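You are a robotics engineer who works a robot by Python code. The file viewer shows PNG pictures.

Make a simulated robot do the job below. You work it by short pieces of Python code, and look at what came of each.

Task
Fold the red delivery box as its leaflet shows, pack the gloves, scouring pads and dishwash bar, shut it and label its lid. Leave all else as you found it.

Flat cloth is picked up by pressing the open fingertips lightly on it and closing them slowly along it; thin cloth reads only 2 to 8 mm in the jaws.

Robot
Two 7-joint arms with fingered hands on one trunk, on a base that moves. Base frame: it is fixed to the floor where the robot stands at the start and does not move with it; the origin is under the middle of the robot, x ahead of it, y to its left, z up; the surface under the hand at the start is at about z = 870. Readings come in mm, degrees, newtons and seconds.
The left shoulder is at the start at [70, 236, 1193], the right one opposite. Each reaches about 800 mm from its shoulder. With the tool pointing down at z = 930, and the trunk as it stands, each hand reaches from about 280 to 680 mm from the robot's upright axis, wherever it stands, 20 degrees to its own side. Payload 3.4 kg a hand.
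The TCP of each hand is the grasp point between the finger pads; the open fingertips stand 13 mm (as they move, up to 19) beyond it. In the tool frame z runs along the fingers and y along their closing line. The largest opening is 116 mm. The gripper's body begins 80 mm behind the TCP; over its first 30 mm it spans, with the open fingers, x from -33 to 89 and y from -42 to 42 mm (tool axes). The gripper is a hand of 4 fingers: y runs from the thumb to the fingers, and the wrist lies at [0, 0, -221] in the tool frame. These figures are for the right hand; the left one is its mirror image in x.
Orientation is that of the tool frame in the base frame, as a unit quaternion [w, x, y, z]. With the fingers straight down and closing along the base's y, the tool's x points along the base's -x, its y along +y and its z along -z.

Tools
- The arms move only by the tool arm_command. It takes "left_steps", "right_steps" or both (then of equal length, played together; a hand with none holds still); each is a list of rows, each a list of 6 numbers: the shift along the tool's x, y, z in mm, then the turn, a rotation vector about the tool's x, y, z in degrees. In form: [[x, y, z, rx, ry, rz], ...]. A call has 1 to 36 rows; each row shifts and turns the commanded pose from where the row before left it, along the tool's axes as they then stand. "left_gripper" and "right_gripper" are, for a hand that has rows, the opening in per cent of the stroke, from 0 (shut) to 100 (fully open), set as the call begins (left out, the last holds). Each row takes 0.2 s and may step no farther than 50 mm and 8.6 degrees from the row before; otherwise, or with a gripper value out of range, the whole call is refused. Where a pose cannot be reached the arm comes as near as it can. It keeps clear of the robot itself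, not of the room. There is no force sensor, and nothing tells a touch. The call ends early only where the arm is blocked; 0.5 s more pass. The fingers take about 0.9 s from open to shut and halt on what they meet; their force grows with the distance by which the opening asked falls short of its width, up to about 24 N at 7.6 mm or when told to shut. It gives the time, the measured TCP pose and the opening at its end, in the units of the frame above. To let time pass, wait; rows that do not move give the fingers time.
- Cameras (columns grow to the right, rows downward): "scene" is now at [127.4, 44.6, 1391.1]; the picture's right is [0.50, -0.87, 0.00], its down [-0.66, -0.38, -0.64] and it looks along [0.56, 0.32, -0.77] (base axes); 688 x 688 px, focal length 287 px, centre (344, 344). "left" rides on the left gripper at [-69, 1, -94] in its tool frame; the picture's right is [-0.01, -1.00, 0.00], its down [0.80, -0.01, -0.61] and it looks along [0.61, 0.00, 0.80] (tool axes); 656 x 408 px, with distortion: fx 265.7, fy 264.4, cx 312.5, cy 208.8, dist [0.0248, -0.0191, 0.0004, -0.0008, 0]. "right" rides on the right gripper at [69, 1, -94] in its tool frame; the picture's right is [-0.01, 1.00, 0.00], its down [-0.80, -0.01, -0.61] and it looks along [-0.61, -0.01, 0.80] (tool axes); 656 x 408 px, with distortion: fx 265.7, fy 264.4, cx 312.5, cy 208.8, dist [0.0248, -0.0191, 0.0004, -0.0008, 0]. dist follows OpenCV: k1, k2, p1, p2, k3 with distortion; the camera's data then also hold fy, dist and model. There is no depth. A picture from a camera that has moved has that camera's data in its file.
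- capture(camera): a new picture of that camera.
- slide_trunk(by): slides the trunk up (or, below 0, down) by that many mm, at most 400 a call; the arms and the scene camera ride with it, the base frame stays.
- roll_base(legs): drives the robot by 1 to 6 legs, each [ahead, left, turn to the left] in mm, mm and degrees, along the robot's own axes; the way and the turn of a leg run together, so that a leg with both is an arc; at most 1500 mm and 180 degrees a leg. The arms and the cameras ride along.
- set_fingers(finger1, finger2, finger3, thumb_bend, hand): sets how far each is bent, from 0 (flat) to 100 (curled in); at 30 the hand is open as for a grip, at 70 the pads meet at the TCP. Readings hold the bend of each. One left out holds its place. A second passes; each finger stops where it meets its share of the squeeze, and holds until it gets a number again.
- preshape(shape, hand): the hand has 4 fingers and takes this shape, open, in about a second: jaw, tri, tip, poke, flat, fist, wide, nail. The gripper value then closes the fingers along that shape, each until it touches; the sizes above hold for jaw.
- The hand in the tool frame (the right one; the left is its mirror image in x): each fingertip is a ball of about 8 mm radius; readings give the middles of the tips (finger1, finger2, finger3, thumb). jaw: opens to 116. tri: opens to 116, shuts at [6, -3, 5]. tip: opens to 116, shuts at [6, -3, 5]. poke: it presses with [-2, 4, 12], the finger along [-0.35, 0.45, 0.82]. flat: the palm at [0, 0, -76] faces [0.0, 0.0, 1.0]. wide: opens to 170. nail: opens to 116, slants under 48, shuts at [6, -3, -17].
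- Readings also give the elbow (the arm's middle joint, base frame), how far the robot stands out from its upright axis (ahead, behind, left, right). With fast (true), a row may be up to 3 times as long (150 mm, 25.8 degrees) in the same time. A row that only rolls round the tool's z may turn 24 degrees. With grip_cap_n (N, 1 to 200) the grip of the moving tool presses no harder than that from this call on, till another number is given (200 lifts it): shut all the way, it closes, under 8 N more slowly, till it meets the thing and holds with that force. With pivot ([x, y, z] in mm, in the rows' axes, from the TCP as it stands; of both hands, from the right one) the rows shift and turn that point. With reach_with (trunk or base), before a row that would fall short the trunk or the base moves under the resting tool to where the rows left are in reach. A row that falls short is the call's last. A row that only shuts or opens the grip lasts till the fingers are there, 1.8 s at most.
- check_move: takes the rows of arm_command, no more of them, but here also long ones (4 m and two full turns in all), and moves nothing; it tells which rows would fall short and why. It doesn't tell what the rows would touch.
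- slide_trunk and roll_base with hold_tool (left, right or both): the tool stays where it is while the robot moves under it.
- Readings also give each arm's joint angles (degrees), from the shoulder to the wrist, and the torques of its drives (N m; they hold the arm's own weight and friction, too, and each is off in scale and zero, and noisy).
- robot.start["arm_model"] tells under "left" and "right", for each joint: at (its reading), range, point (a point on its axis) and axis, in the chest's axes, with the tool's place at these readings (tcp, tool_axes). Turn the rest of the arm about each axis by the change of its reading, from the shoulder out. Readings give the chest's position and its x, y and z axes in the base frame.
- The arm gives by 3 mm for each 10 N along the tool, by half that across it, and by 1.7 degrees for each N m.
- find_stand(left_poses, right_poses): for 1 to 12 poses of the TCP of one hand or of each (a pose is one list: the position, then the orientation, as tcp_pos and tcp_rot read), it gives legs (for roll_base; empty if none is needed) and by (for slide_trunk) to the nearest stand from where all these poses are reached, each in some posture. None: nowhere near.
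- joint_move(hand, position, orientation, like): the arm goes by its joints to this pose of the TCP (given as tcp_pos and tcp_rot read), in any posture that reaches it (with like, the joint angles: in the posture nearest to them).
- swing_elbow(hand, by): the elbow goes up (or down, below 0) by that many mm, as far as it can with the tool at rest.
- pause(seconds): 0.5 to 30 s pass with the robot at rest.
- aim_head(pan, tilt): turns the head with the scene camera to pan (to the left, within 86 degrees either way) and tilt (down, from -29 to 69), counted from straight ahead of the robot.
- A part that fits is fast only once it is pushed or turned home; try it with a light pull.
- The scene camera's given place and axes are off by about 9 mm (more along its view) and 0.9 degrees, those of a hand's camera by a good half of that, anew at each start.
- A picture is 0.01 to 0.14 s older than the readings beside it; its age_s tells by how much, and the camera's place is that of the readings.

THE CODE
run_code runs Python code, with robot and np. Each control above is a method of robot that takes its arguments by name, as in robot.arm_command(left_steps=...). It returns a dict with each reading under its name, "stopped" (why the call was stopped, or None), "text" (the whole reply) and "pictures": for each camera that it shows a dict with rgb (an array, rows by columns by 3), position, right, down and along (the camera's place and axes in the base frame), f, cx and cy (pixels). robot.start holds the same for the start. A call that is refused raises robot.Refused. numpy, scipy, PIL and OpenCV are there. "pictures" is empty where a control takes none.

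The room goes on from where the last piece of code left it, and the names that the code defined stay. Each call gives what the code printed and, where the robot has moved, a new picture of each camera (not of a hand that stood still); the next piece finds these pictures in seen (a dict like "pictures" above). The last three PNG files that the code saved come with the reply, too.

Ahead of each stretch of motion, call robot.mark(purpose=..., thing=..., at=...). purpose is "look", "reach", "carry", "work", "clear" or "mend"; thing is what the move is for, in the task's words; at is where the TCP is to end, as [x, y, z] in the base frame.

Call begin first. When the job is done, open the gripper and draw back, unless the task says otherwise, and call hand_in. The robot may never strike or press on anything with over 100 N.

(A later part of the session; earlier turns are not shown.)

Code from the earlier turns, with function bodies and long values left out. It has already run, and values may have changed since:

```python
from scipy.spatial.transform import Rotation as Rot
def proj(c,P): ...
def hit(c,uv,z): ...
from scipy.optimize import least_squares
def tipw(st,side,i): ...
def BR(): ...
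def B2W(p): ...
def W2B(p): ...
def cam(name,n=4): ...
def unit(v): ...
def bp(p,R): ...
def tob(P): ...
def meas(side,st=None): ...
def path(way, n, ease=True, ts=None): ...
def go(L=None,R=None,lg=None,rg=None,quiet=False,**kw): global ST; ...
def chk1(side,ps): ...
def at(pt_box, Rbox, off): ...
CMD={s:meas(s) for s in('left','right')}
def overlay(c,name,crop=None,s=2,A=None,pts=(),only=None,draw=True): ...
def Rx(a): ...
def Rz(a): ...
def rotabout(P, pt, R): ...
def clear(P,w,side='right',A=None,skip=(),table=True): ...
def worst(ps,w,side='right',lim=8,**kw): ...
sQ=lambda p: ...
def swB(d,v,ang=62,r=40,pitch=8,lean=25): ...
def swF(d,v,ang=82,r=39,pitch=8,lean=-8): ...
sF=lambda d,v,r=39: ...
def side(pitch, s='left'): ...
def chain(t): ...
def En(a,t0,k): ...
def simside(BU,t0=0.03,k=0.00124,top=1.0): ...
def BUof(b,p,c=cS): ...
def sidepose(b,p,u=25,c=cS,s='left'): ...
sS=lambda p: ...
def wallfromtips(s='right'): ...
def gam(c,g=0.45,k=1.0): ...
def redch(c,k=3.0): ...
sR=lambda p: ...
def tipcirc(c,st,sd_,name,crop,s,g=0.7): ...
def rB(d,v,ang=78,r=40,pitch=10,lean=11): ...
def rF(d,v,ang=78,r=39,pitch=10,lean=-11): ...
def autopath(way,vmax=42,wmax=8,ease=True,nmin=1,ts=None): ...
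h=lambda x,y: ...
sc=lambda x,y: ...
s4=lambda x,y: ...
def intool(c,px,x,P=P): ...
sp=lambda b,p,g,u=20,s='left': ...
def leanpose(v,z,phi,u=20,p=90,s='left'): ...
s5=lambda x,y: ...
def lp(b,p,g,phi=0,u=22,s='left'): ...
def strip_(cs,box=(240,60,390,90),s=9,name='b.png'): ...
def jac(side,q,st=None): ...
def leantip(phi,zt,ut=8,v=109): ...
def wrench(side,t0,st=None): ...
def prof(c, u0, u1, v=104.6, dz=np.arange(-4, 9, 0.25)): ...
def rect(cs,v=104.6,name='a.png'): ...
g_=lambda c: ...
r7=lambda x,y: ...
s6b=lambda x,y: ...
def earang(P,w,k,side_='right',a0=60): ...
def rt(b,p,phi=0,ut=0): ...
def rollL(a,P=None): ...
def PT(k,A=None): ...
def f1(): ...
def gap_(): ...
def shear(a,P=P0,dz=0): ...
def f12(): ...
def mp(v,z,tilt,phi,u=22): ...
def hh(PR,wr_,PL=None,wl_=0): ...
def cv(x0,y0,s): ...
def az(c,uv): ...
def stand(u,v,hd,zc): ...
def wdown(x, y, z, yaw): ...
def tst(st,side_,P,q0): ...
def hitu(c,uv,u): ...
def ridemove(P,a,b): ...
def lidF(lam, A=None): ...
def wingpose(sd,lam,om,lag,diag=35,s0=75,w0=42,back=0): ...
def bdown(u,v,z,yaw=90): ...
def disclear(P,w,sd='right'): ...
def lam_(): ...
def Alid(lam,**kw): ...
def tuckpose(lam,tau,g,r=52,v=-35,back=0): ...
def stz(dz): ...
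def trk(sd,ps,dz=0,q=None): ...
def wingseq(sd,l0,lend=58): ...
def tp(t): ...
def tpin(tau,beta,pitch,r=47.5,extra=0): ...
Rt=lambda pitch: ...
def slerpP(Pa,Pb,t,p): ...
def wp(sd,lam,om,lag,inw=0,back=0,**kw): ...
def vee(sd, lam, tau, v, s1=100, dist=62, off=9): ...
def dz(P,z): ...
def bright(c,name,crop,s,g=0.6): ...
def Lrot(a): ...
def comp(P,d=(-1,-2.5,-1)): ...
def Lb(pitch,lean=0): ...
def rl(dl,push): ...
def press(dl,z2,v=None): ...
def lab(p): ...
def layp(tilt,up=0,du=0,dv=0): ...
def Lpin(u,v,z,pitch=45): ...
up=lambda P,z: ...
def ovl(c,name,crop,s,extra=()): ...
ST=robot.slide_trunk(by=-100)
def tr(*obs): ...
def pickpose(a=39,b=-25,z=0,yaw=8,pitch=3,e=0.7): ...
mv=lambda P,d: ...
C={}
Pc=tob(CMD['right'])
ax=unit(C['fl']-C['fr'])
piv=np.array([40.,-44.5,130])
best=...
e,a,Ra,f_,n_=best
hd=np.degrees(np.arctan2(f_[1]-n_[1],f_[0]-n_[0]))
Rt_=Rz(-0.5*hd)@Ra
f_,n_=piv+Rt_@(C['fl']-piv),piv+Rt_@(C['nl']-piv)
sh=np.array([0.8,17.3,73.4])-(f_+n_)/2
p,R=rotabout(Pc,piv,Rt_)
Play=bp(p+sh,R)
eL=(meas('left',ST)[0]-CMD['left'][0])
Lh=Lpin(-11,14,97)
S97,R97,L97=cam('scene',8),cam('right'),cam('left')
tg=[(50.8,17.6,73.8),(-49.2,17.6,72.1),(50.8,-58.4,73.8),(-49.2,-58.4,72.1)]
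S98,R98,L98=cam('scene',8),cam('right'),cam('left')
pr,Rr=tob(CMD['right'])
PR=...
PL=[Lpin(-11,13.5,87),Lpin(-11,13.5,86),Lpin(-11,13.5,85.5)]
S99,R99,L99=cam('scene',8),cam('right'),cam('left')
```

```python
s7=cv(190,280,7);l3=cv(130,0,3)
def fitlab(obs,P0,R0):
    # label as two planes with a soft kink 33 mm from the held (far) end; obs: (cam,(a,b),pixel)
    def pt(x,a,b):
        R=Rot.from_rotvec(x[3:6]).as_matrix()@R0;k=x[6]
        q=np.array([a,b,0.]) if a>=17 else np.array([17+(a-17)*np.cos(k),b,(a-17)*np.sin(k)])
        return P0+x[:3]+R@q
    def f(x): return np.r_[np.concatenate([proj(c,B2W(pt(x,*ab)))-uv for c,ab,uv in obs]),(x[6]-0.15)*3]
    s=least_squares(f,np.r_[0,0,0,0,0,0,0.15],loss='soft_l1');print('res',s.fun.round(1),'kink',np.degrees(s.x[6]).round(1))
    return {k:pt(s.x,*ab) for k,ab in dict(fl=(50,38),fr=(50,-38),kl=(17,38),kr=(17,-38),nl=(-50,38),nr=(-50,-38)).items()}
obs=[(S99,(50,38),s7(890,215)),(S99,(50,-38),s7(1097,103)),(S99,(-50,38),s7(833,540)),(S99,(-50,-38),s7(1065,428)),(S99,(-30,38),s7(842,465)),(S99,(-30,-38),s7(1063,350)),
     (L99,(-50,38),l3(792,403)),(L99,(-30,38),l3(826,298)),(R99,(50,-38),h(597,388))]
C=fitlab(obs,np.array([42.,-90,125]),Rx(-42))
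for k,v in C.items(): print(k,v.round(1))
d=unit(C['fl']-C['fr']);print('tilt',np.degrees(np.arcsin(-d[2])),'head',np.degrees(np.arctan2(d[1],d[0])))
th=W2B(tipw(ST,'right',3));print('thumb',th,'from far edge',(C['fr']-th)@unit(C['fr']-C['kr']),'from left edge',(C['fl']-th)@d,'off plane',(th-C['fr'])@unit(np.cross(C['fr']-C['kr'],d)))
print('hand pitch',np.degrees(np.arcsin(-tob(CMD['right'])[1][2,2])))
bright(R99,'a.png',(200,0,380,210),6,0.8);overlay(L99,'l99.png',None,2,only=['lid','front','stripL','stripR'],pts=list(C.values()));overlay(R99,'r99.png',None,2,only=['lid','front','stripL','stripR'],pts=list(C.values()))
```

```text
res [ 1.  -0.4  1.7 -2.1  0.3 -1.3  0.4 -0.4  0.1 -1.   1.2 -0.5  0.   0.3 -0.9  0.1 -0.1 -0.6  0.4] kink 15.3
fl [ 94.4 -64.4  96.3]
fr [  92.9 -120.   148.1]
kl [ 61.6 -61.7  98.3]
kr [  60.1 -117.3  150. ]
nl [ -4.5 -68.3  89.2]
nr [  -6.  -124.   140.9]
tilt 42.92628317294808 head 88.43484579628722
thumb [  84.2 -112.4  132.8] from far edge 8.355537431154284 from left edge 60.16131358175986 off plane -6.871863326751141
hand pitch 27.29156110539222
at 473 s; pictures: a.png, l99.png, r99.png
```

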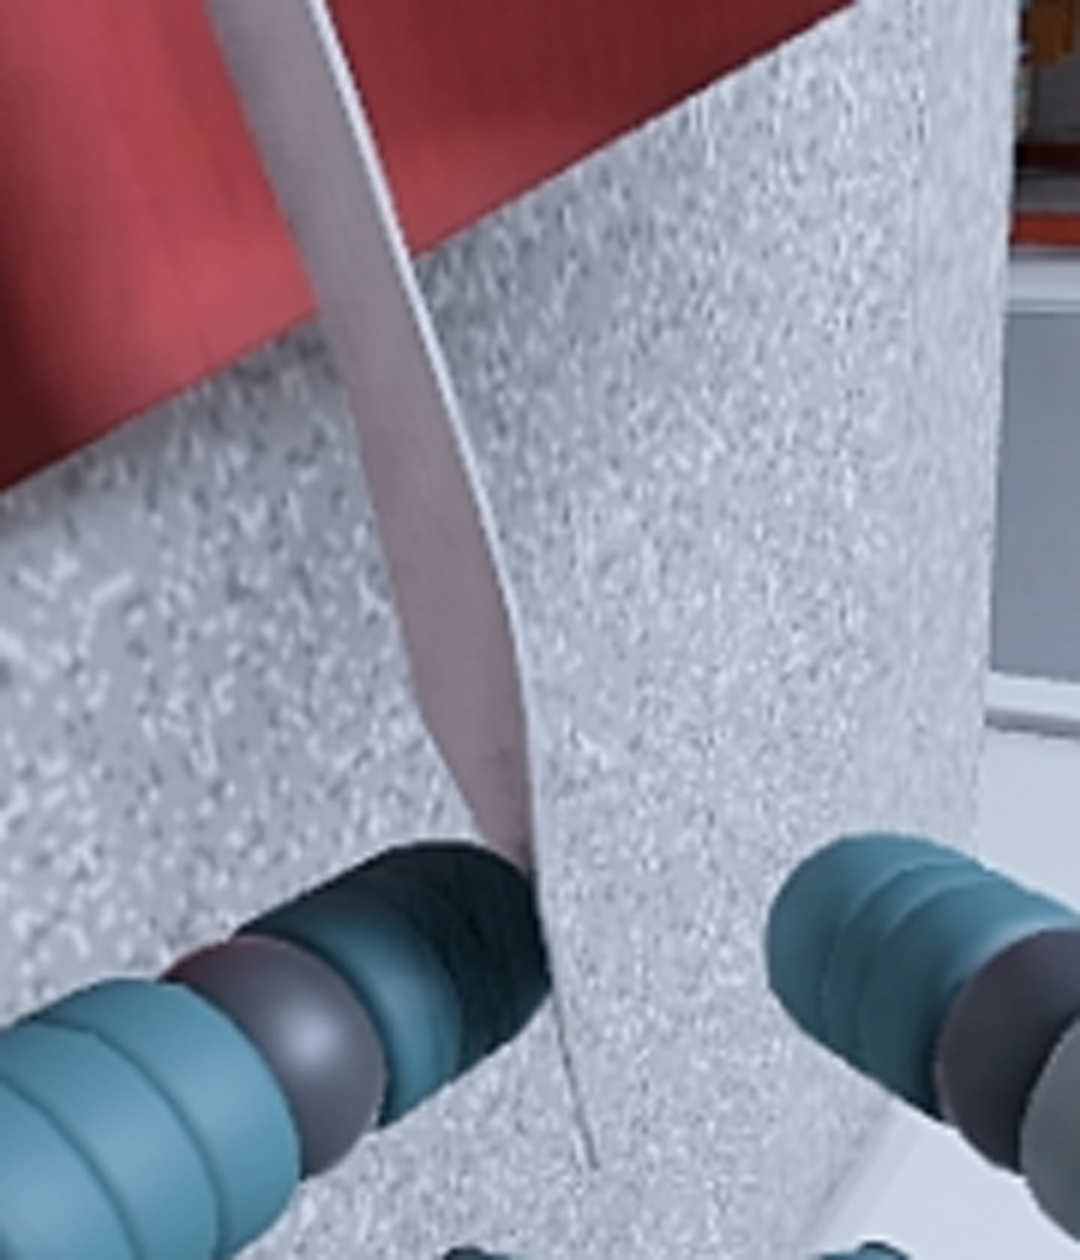

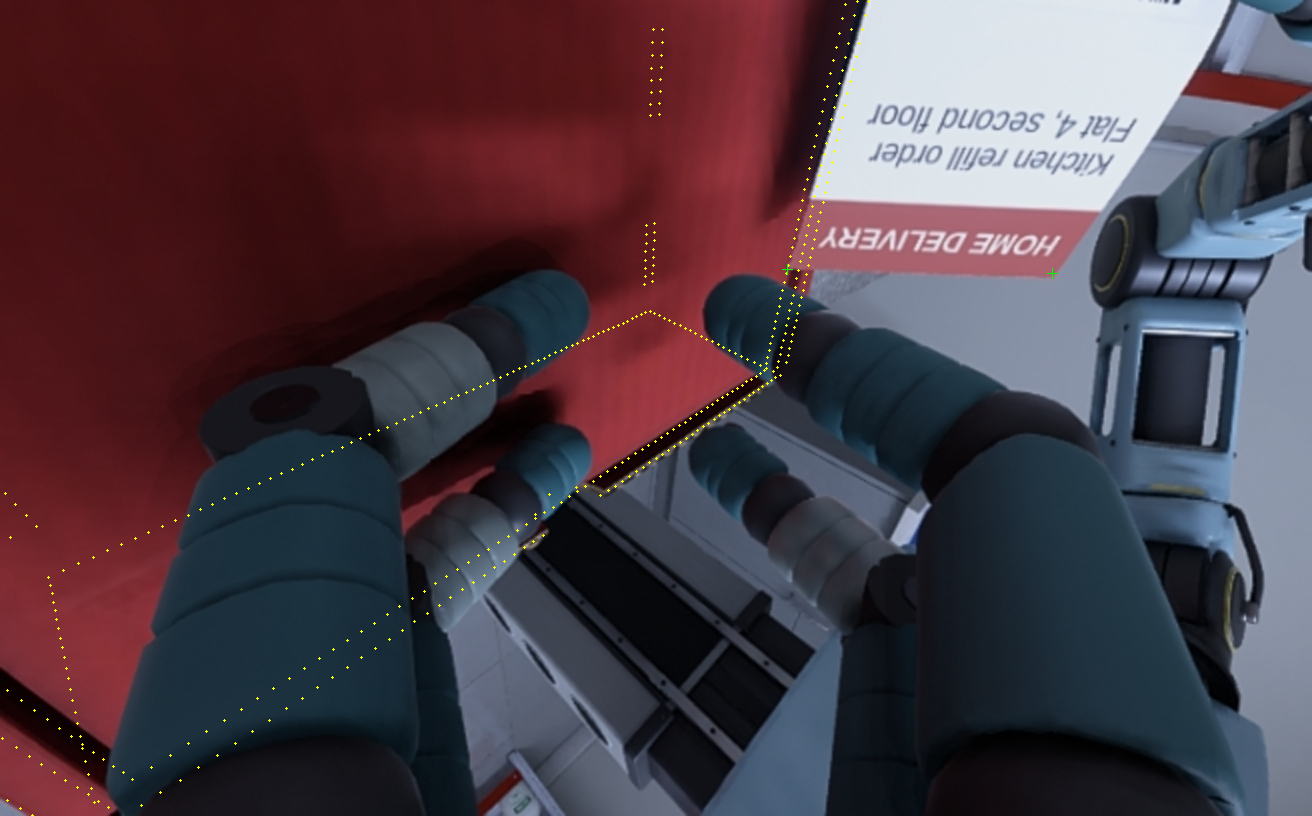

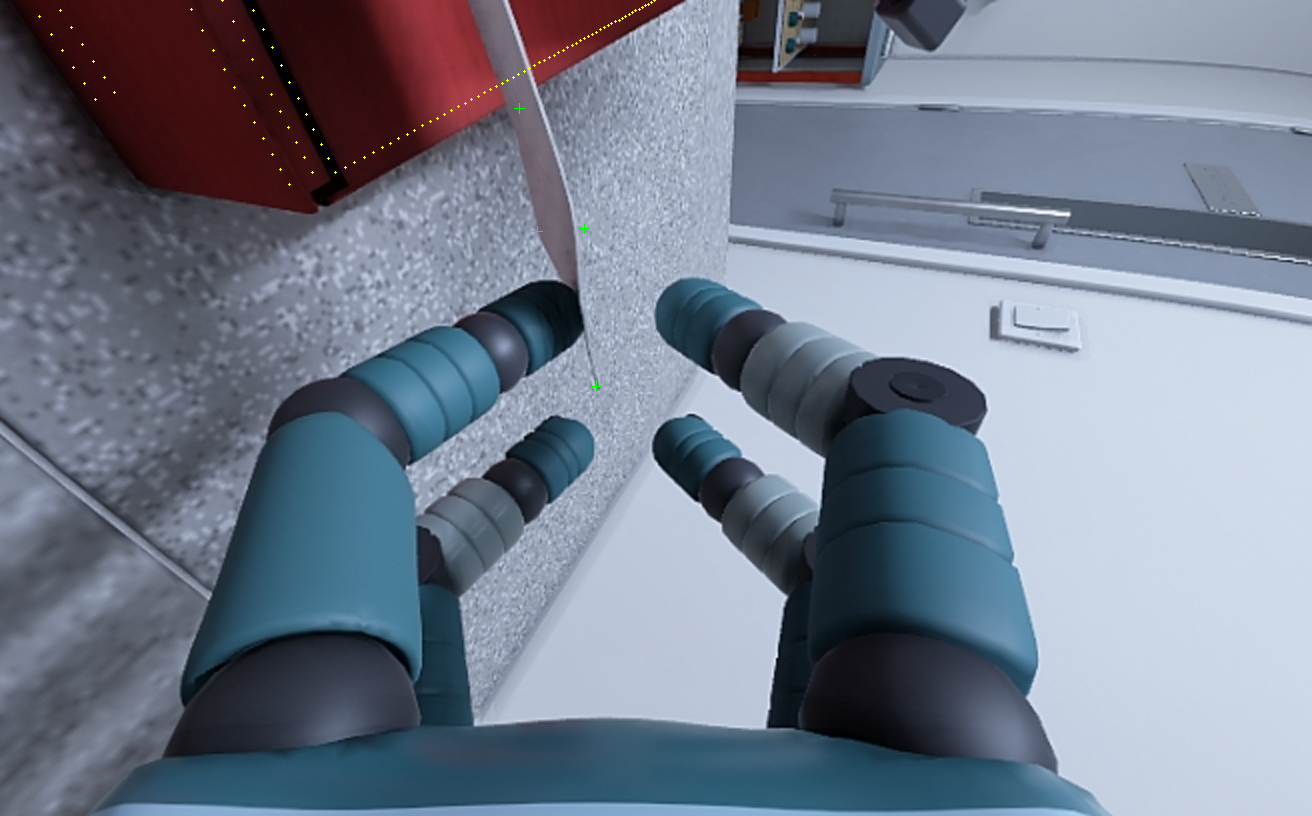

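```python
Pc=tob(CMD['right']);ax=unit(C['fl']-C['fr']);nrm=unit(np.cross(C['fr']-C['kr'],ax));cpt=th+6.9*nrm;print('contact',cpt,nrm)
def labrot(tilt):
    Rq=Rx(43-tilt);best=None
    for a in np.arange(-10,10.1,0.25):
        Ra=Rot.from_rotvec(Rq@ax*np.radians(a)).as_matrix()@Rq;f_,n_=Ra@(C['fl']-cpt),Ra@(C['nl']-cpt);e=abs(f_[2]-n_[2]-1.7)
        if best is None or e<best[0]: best=(e,a,Ra,f_,n_)
    e,a,Ra,f_,n_=best;hd=np.degrees(np.arctan2(f_[1]-n_[1],f_[0]-n_[0]));Ra=Rz(-hd)@Ra
    return Ra,Ra@(C['fl']-cpt),Ra@(C['nl']-cpt),a,hd
Ra,f_,n_,a,hd=labrot(33.5);print(a,hd,f_,n_)
cB=np.array([0.8,17.5,73.2])-(f_+n_)/2;print('contact at touch',cB)
def holdp(c,Ra):
    p,R=rotabout(Pc,cpt,Ra);return bp(p+c-cpt,R)
PA,PB=holdp(cB+[0,0,7],Ra),holdp(cB,Ra);PC=holdp(np.array([cB[0],-33.2,73.8+24]),Rx(-9.5)@Ra)
for P in(PA,PB,PC): print(tob(P)[0].round(1),{k:round(x) for k,x in clear(P,15,'right').items() if x<12})
def Lpin(u,v,z,pitch=45,y=11.5): return at([u,v,z],Lb(pitch),[0,y,4.5])
Lh=Lpin(11,14,103);Lq=Lpin(11,8,80.5)
print('hh',hh(PA,15,Lh,7),hh(PC,15,Lq,7),{k:round(x) for k,x in clear(Lq,7,'left').items() if x<12})
PR=autopath([CMD['right'],slerpP(CMD['right'],PA,0.6,tob(PA)[0]+[14,-28,16]),PA],vmax=22,wmax=5,nmin=6)
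PL=path([CMD['left'],Lpin(-6,16,100),Lh],len(PR),True,ts=[0,0.4,1])
print(len(PR),[hh(a_,15,b_,23) for a_,b_ in zip(PR,PL)],chk1('left',PL),chk1('right',PR))
robot.mark(purpose='mend',thing='label, back onto the lid',at=list(map(float,PB[0])))
go(L=PL,R=PR,lg=4,rg=9)
S100,R100,L100=cam('scene',8),cam('right'),cam('left')
tg7=[np.array(t)+[0,0,7] for t in tg[:2]]
overlay(S100,'s.png',(190,280,370,420),7,only=['lid','front'],pts=tg7,draw=False);overlay(R100,'r.png',(200,0,480,220),4,only=['lid','front'],pts=tg7,draw=False);overlay(L100,'l.png',(130,0,480,300),3,only=['lid','front'],pts=tg7,draw=False)
```

```text
contact [  84.9 -107.7  137.8] [0.1 0.7 0.7]
4.25 -0.7807786462705587 [  8.8  49.4 -34.3] [-90.4  49.4 -35.8]
contact at touch [ 41.6 -31.9 108.3]
[ 60.2 -40.4 126.2] {}
[ 60.2 -40.4 119.2] {'back': 7, 'lid': 6}
[ 60.2 -39.8 110. ] {'back': 6, 'lid': 5, 'wingR': 10}
hh 16 8 {'lid': -1}
6 [99, 84, 63, 41, 21, 11] every row is in reach every row is in reach
t 474.3 stopped None
left tcp(box) [  9.1   6.4 112.1] err(box) [-1.9 -2.6 -2.2] rot err [0.2 0.5 0.5] w 6.8 wide [68.0, 68.0, 68.0, 68.0]
   tips tool [[-18.7, 11.2, 5.8], [18.9, 10.8, 5.3], [18.4, -11.2, 4.4], [-17.8, -12.2, 5.2]]
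   tips box [[27.6, 10.4, 99.9], [-10.0, 10.2, 100.9], [-9.2, -4.8, 117.0], [27.0, -5.8, 116.9]]
   q [40.7, 47.2, -27.9, 108.2, 101.5, -91.3, 129.9] tau [9.56, 3.06, 5.19, 2.21, 0.46, 0.47, 0.0]
right tcp(box) [ 58.9 -39.1 124.5] err(box) [-1.3  1.3 -1.7] rot err [ 0.   0.1 -0.1] w 14.5 wide [65.0, 65.0, 65.0, 66.0]
   tips tool [[17.8, 15.4, 4.1], [-19.6, 15.1, 4.6], [-18.6, -15.0, 4.1], [17.9, -16.5, 5.3]]
   tips box [[44.7, -27.2, 139.5], [81.2, -34.4, 135.3], [75.4, -43.4, 107.2], [39.8, -35.4, 109.0]]
   q [51.0, 36.9, -60.8, 112.3, 78.1, -33.3, -10.0] tau [10.18, 0.62, 6.7, 2.95, 0.21, 0.63, 0.06]
at 474 s; pictures: scene, right, left, s.png, r.png, l.png
```

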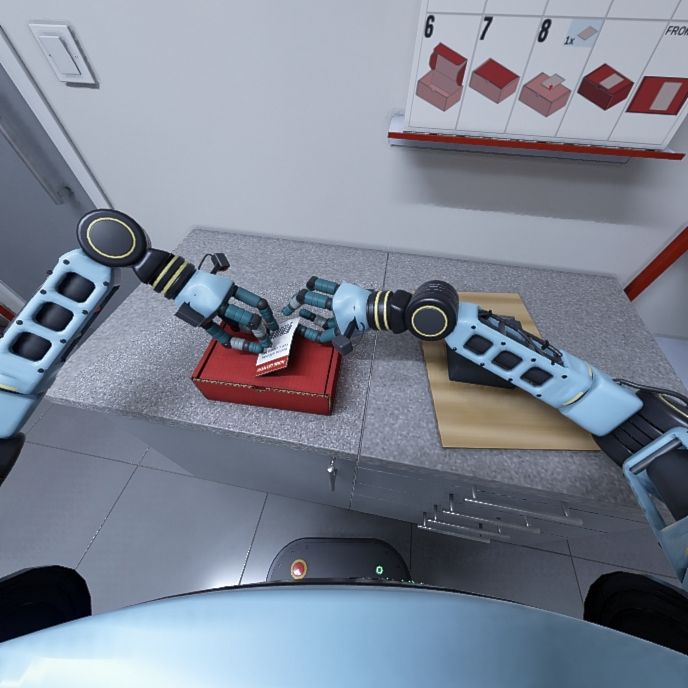

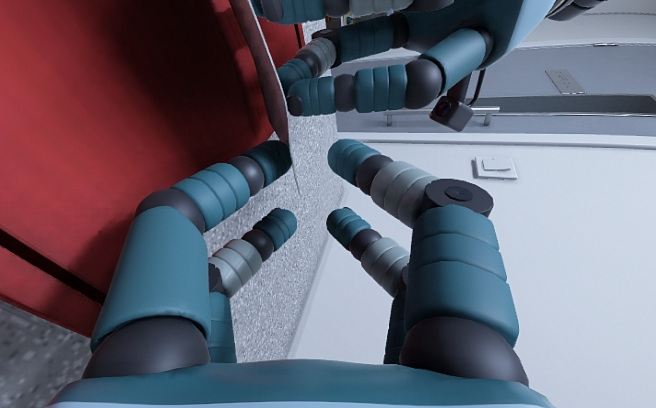

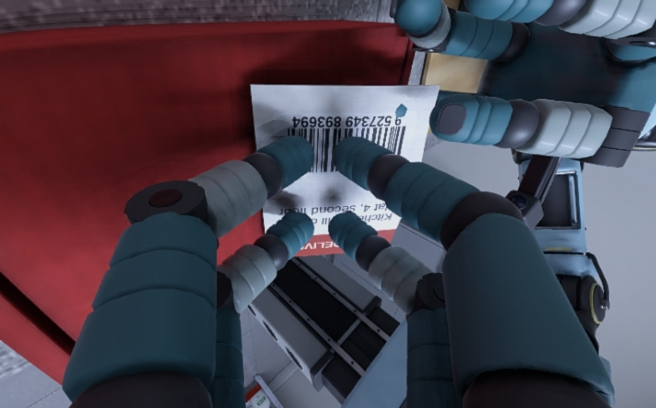

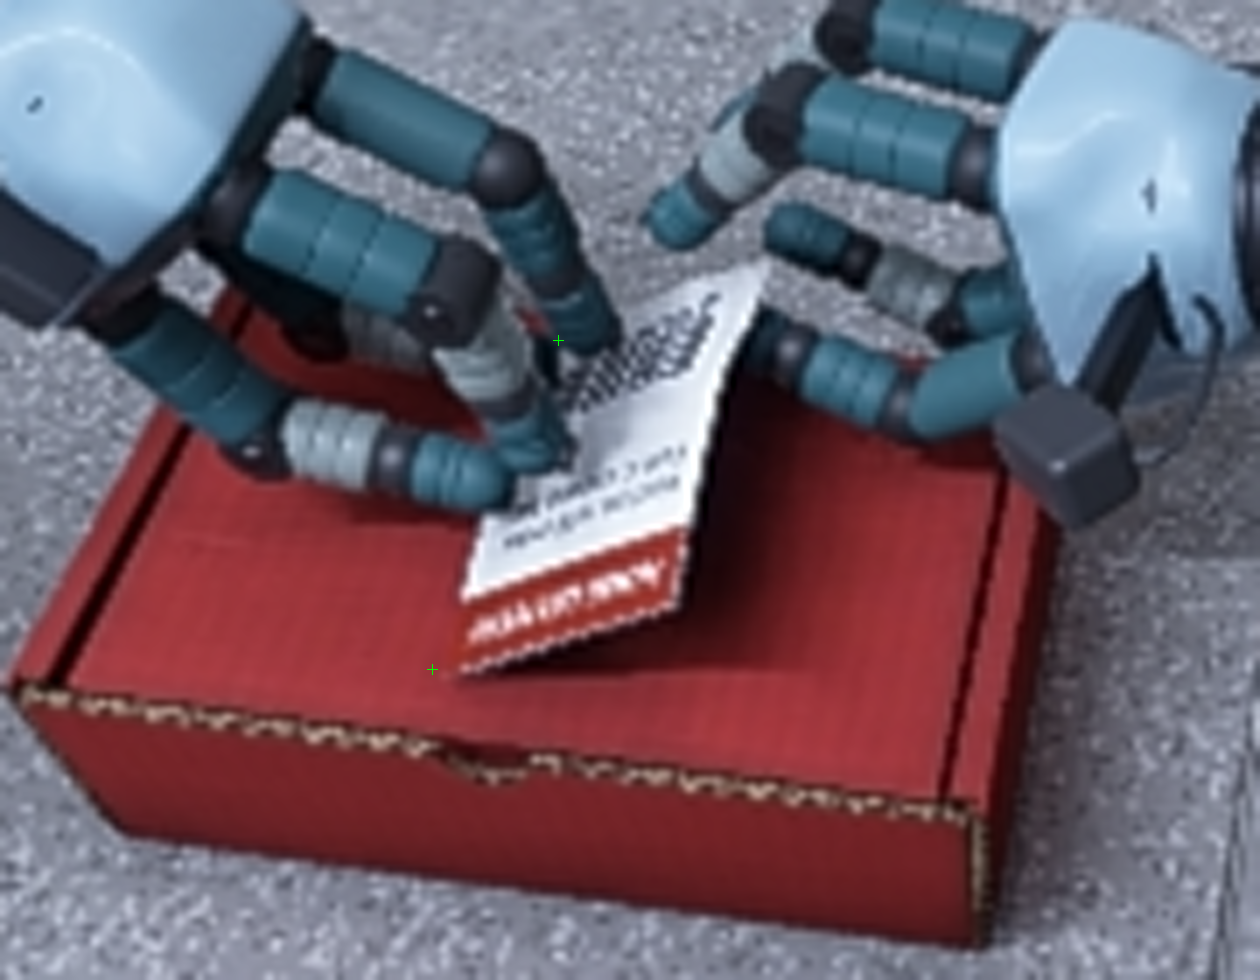

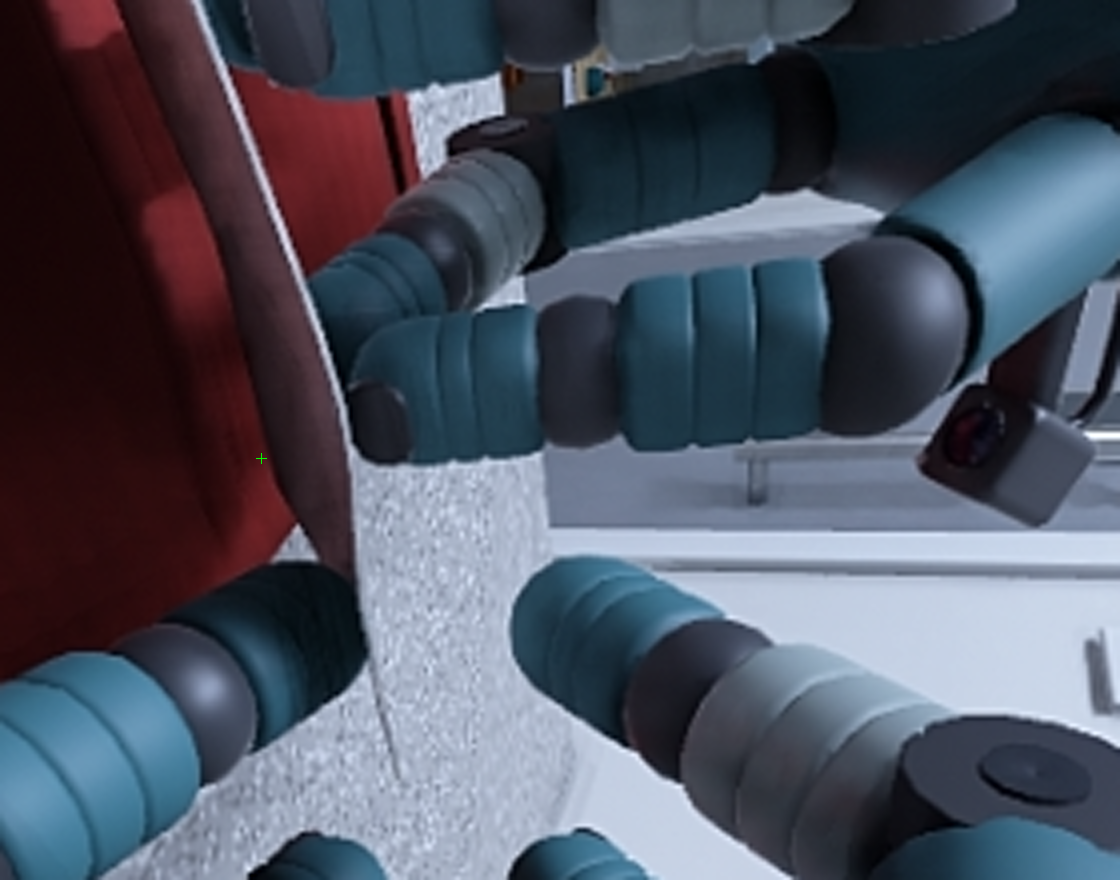

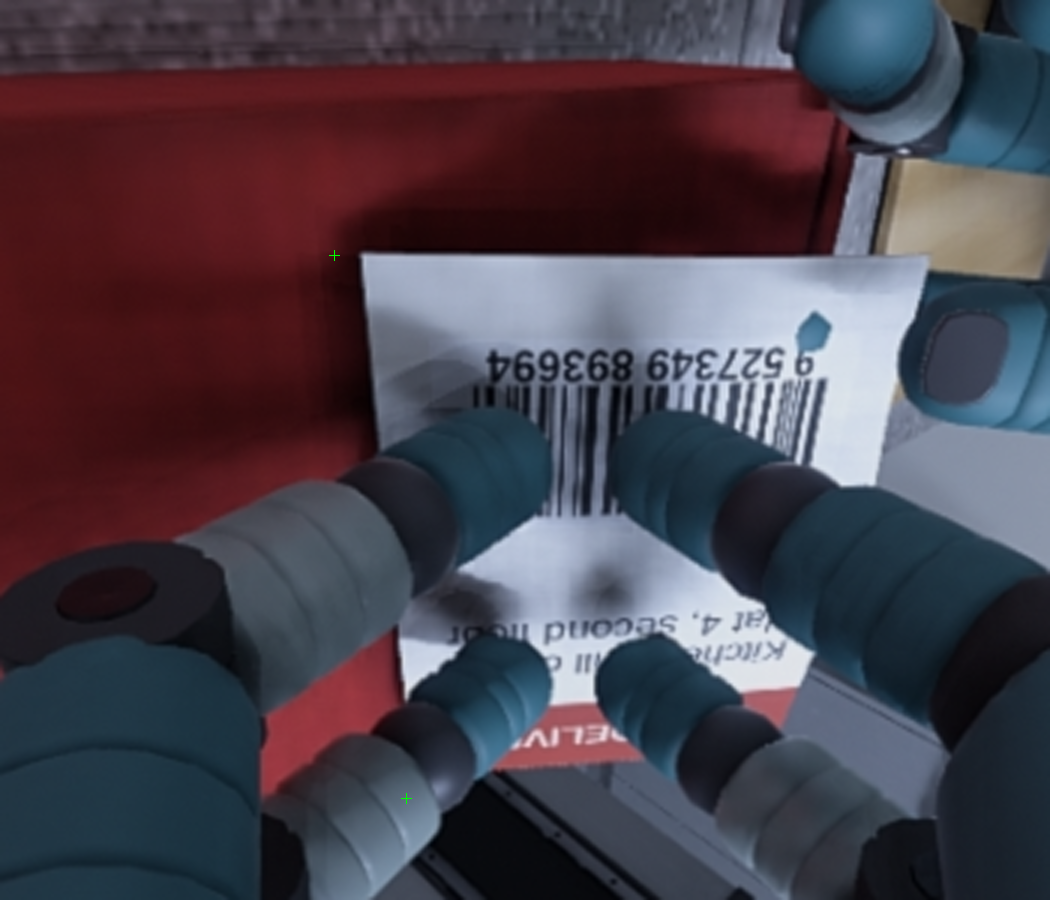

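```python
r4b=cv(200,0,4)
obs=[(L100,(50,38),l3(361,253)),(L100,(50,-38),l3(928,257)),(L100,(-30,-38),l3(798,688)),(S100,(50,-38),s7(770,262)),(S100,(-50,38),s7(452,677)),(S100,(-50,-38),s7(678,607)),(S100,(-30,38),s7(462,600)),(S100,(-30,-38),s7(688,527)),(R100,(50,-38),r4b(400,778)),(R100,(50,38),r4b(278,490))]
C2=fitlab(obs,np.array([0.,-14,100]),Rx(-33))
for k,v in C2.items(): print(k,v.round(1))
d=unit(C2['fl']-C2['fr']);print('tilt',np.degrees(np.arcsin(-d[2])),'head',np.degrees(np.arctan2(d[1],d[0])))
# where the scene and left cameras put the lid itself
for k,uv in dict(front_l=(68,686),front_r=(940,803)).items(): print(k,W2B(hit(S100,s7(*uv),870.2+71.9)).round(1))
```

```text
res [ 0.2 -0.1  3.7 -0.4 -0.9 -0.3  1.7 -1.7 -1.4 -1.3 -0.2 -0.1  0.4 -1.2  1.1 -0.4 -0.4 -2.3 -1.  -5.3  0.2] kink 13.0
fl [51.3 15.6 83.6]
fr [ 48.8 -47.1 126.5]
kl [18.5 18.5 85.9]
kr [ 16.  -44.2 128.8]
nl [-48.   15.8  78.2]
nr [-50.5 -46.9 121.1]
tilt 34.329128393616344 head 87.72313306867137
front_l [-61.4 102.9  71.9]
front_r [ -62.7 -103.1   71.9]
at 474 s; pictures: none, as the robot has not moved
```

```python
sv=lambda P,d:(P[0]+BR()@np.array(d,float),P[1])
PB2=sv(PB,[0,1.5,-1.5]);PC2=sv(PC,[0,3,0])
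PR=[sv(PA,[0,1,-3]),PB2,slerpP(PB2,PC2,0.55,tob(PB2)[0]*0.45+tob(PC2)[0]*0.55),PC2]
PL=[Lpin(11,v,z) for v,z in((14,102),(13.5,99.5),(12.5,96),(11.5,91.5),(10.5,86.5),(10,82.5),(10,80))]
print([hh(a_,15,b_,7) for a_,b_ in zip(PR+[PC2]*3,PL)])
tL0=np.array(ST['left_joint torques'])
robot.mark(purpose='work',thing='label, pressing it on the lid',at=list(map(float,PL[-1][0])))
go(L=PL,R=PR,lg=4,rg=9);wrench('left',tL0)
S101,R101,L101=cam('scene',8),cam('right'),cam('left')
overlay(S101,'s.png',(190,280,370,420),7,only=['lid','front'],pts=tg,draw=False);overlay(R101,'r.png',(150,0,430,220),4,only=['lid','front'],pts=tg,draw=False);overlay(L101,'l.png',(130,0,480,300),3,only=['lid','front'],pts=tg,draw=False)
```

```text
[15, 13, 10, 8, 8, 7, 7]
t 476.3 stopped None
left tcp(box) [10.4  4.9 90.1] err(box) [-0.6 -0.2 -1.2] rot err [0.2 0.2 0.4] w 6.8 wide [71.0, 70.0, 68.0, 68.0]
   tips tool [[-18.4, 6.7, 3.0], [18.7, 9.1, 4.3], [18.4, -11.2, 4.4], [-17.8, -12.2, 5.2]]
   tips box [[28.7, 7.6, 83.2], [-8.4, 8.2, 80.7], [-7.9, -6.3, 94.9], [28.3, -7.3, 94.9]]
   q [38.0, 47.1, -28.7, 108.1, 99.6, -89.0, 127.6] tau [6.26, 3.84, 3.0, 1.69, -0.09, 0.11, -0.01]
right tcp(box) [ 59.  -35.2 110. ] err(box) [-1.2  1.6  0. ] rot err [-0.1 -0.  -0. ] w 15.1 wide [65.0, 65.0, 65.0, 65.0]
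   tips tool [[17.8, 15.4, 4.1], [-19.6, 15.1, 4.6], [-18.6, -15.0, 4.1], [17.9, -16.5, 5.3]]
   tips box [[44.7, -21.0, 122.8], [81.2, -28.7, 119.9], [75.5, -42.3, 93.7], [39.9, -34.1, 94.1]]
   q [56.0, 34.3, -63.4, 110.9, 72.6, -42.6, -3.5] tau [10.87, 0.0, 6.6, 2.23, 0.21, 0.56, 0.05]
F [ 5.2 -0.8  8.7] M [ 809.  865. -831.]
at 476 s; pictures: scene, right, left, s.png, r.png, l.png
```

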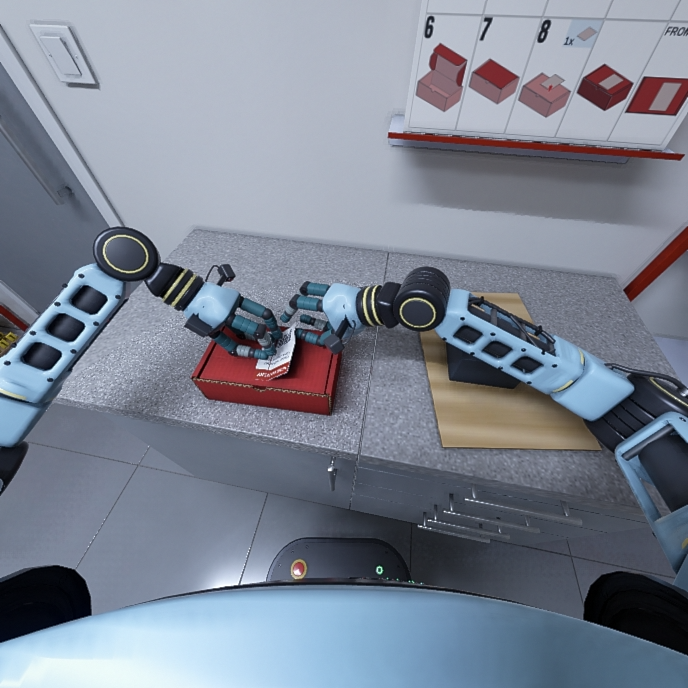

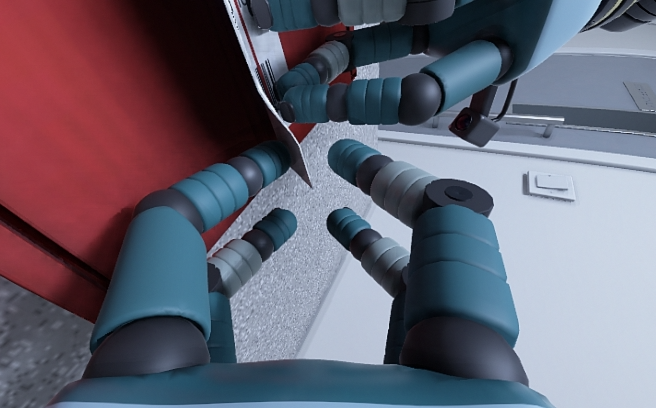

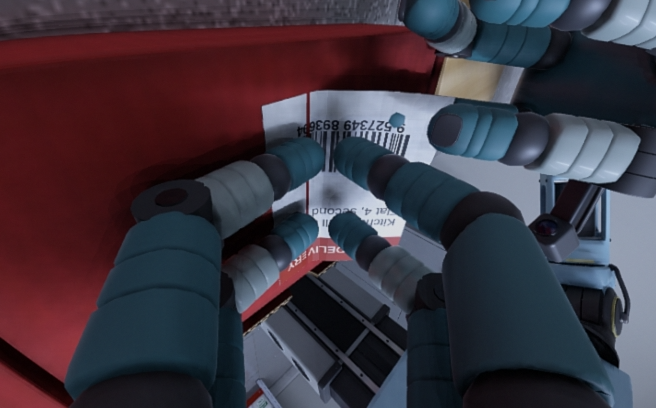

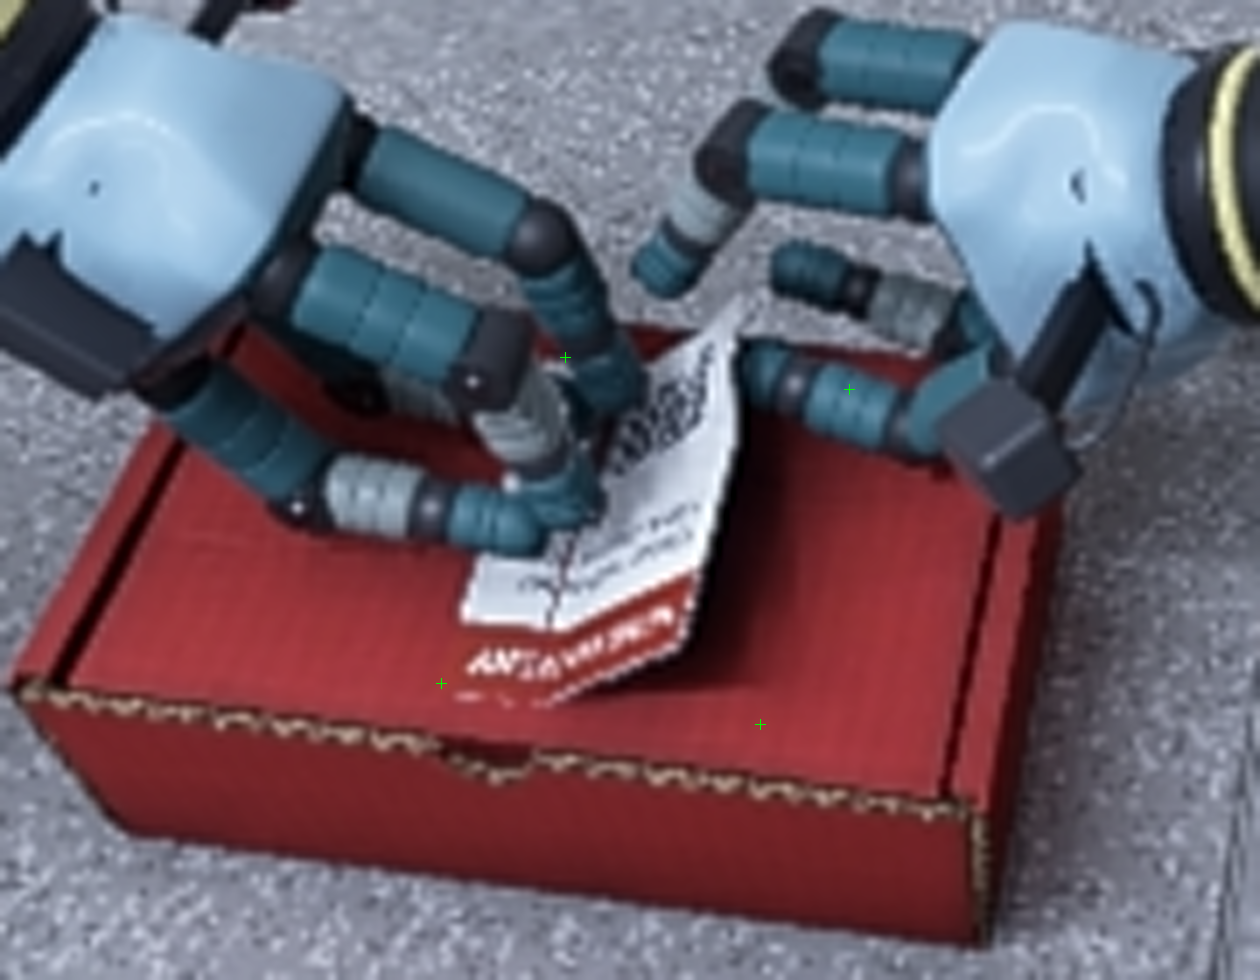

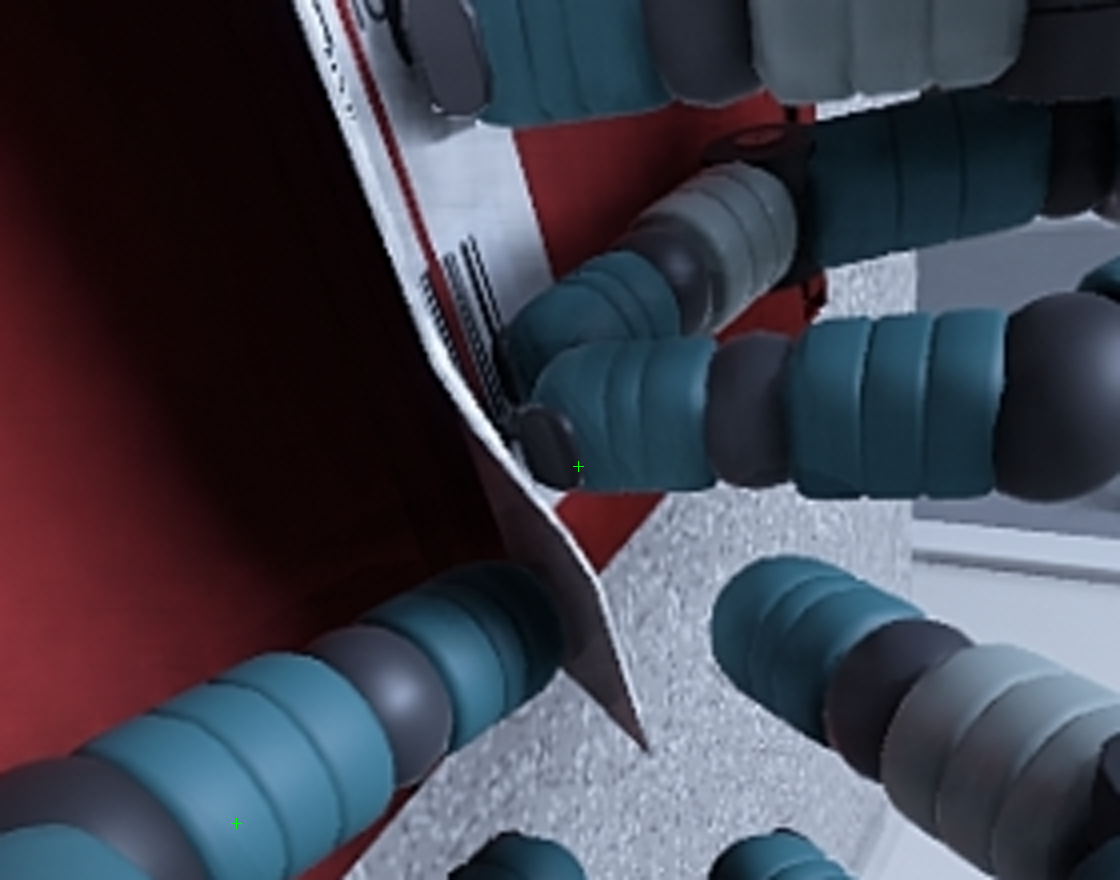

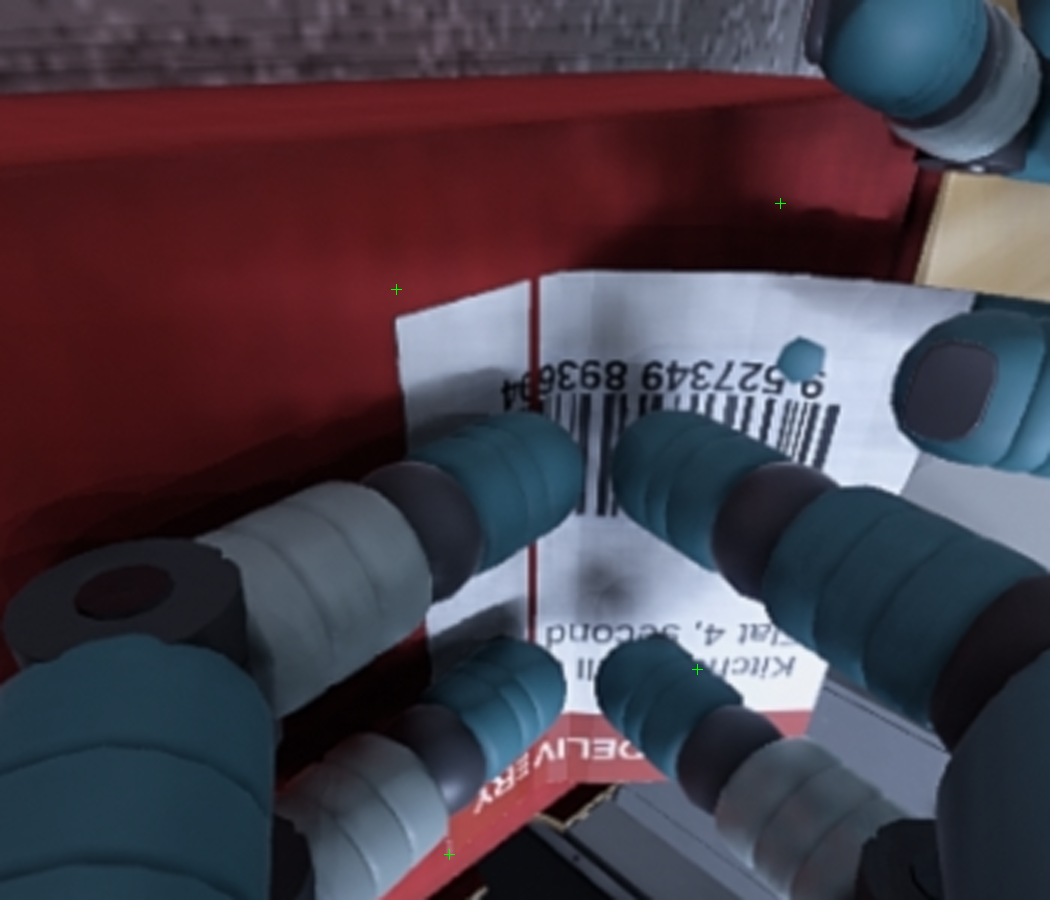

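```python
pr,Rr=tob(CMD['right'])
PR=[bp(pr+d,Rr) for d in np.array([(0,-1.5,0),(0,-4,0),(0.5,-8,0),(1,-13,0),(2,-19,0.5),(3,-25,1)],float)]
PL=[Lpin(11,10,79),Lpin(11,10,78.5)]
tR0=np.array(ST['right_joint torques'])
robot.mark(purpose='work',thing='label, peeling the fingertip off it',at=list(map(float,PR[-1][0])))
go(L=PL,R=PR,lg=4,rg=9);wrench('left',tL0);wrench('right',tR0)
S102,R102,L102=cam('scene',8),cam('right'),cam('left')
overlay(S102,'s.png',(190,280,370,420),7,only=['lid','front'],pts=tg,draw=False);overlay(R102,'r.png',(150,0,430,220),4,only=['lid','front'],pts=tg,draw=False);overlay(L102,'l.png',(130,0,480,300),3,only=['lid','front'],pts=tg,draw=False)
```

```text
t 478.3 stopped None
left tcp(box) [11.6  3.1 92.2] err(box) [ 0.6 -1.9  2.4] rot err [0.1 0.  0.3] w 6.8 wide [70.0, 69.0, 68.0, 68.0]
   tips tool [[-18.9, 9.4, 4.3], [18.8, 10.5, 3.5], [18.4, -11.2, 4.4], [-17.8, -12.2, 5.2]]
   tips box [[30.5, 6.8, 82.5], [-7.2, 8.0, 82.3], [-6.7, -8.0, 97.0], [29.5, -9.1, 97.1]]
   q [38.1, 46.9, -28.7, 108.0, 99.7, -88.9, 127.5] tau [4.47, 5.44, 1.13, -0.1, -1.47, -1.25, 0.03]
right tcp(box) [ 60.8 -59.3 110. ] err(box) [-2.4  2.5 -1. ] rot err [ 0.   0.1 -0.2] w 16.5 wide [65.0, 65.0, 65.0, 64.0]
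   tips tool [[17.8, 15.4, 4.1], [-19.6, 15.1, 4.6], [-18.6, -15.0, 4.1], [17.9, -16.5, 5.3]]
   tips box [[46.6, -45.0, 122.8], [83.0, -52.8, 119.9], [77.2, -66.4, 93.6], [41.6, -58.1, 94.2]]
   q [54.7, 38.6, -61.9, 113.0, 76.2, -42.2, -6.7] tau [12.1, 3.52, 8.87, 1.41, -0.07, 0.7, 0.03]
F [ 0.7 -3.2 13.8] M [ 57. -42.  -1.]
F [-0.  11.1 -3. ] M [-585.  111.  -38.]
at 479 s; pictures: scene, right, s.png, r.png, l.png
```

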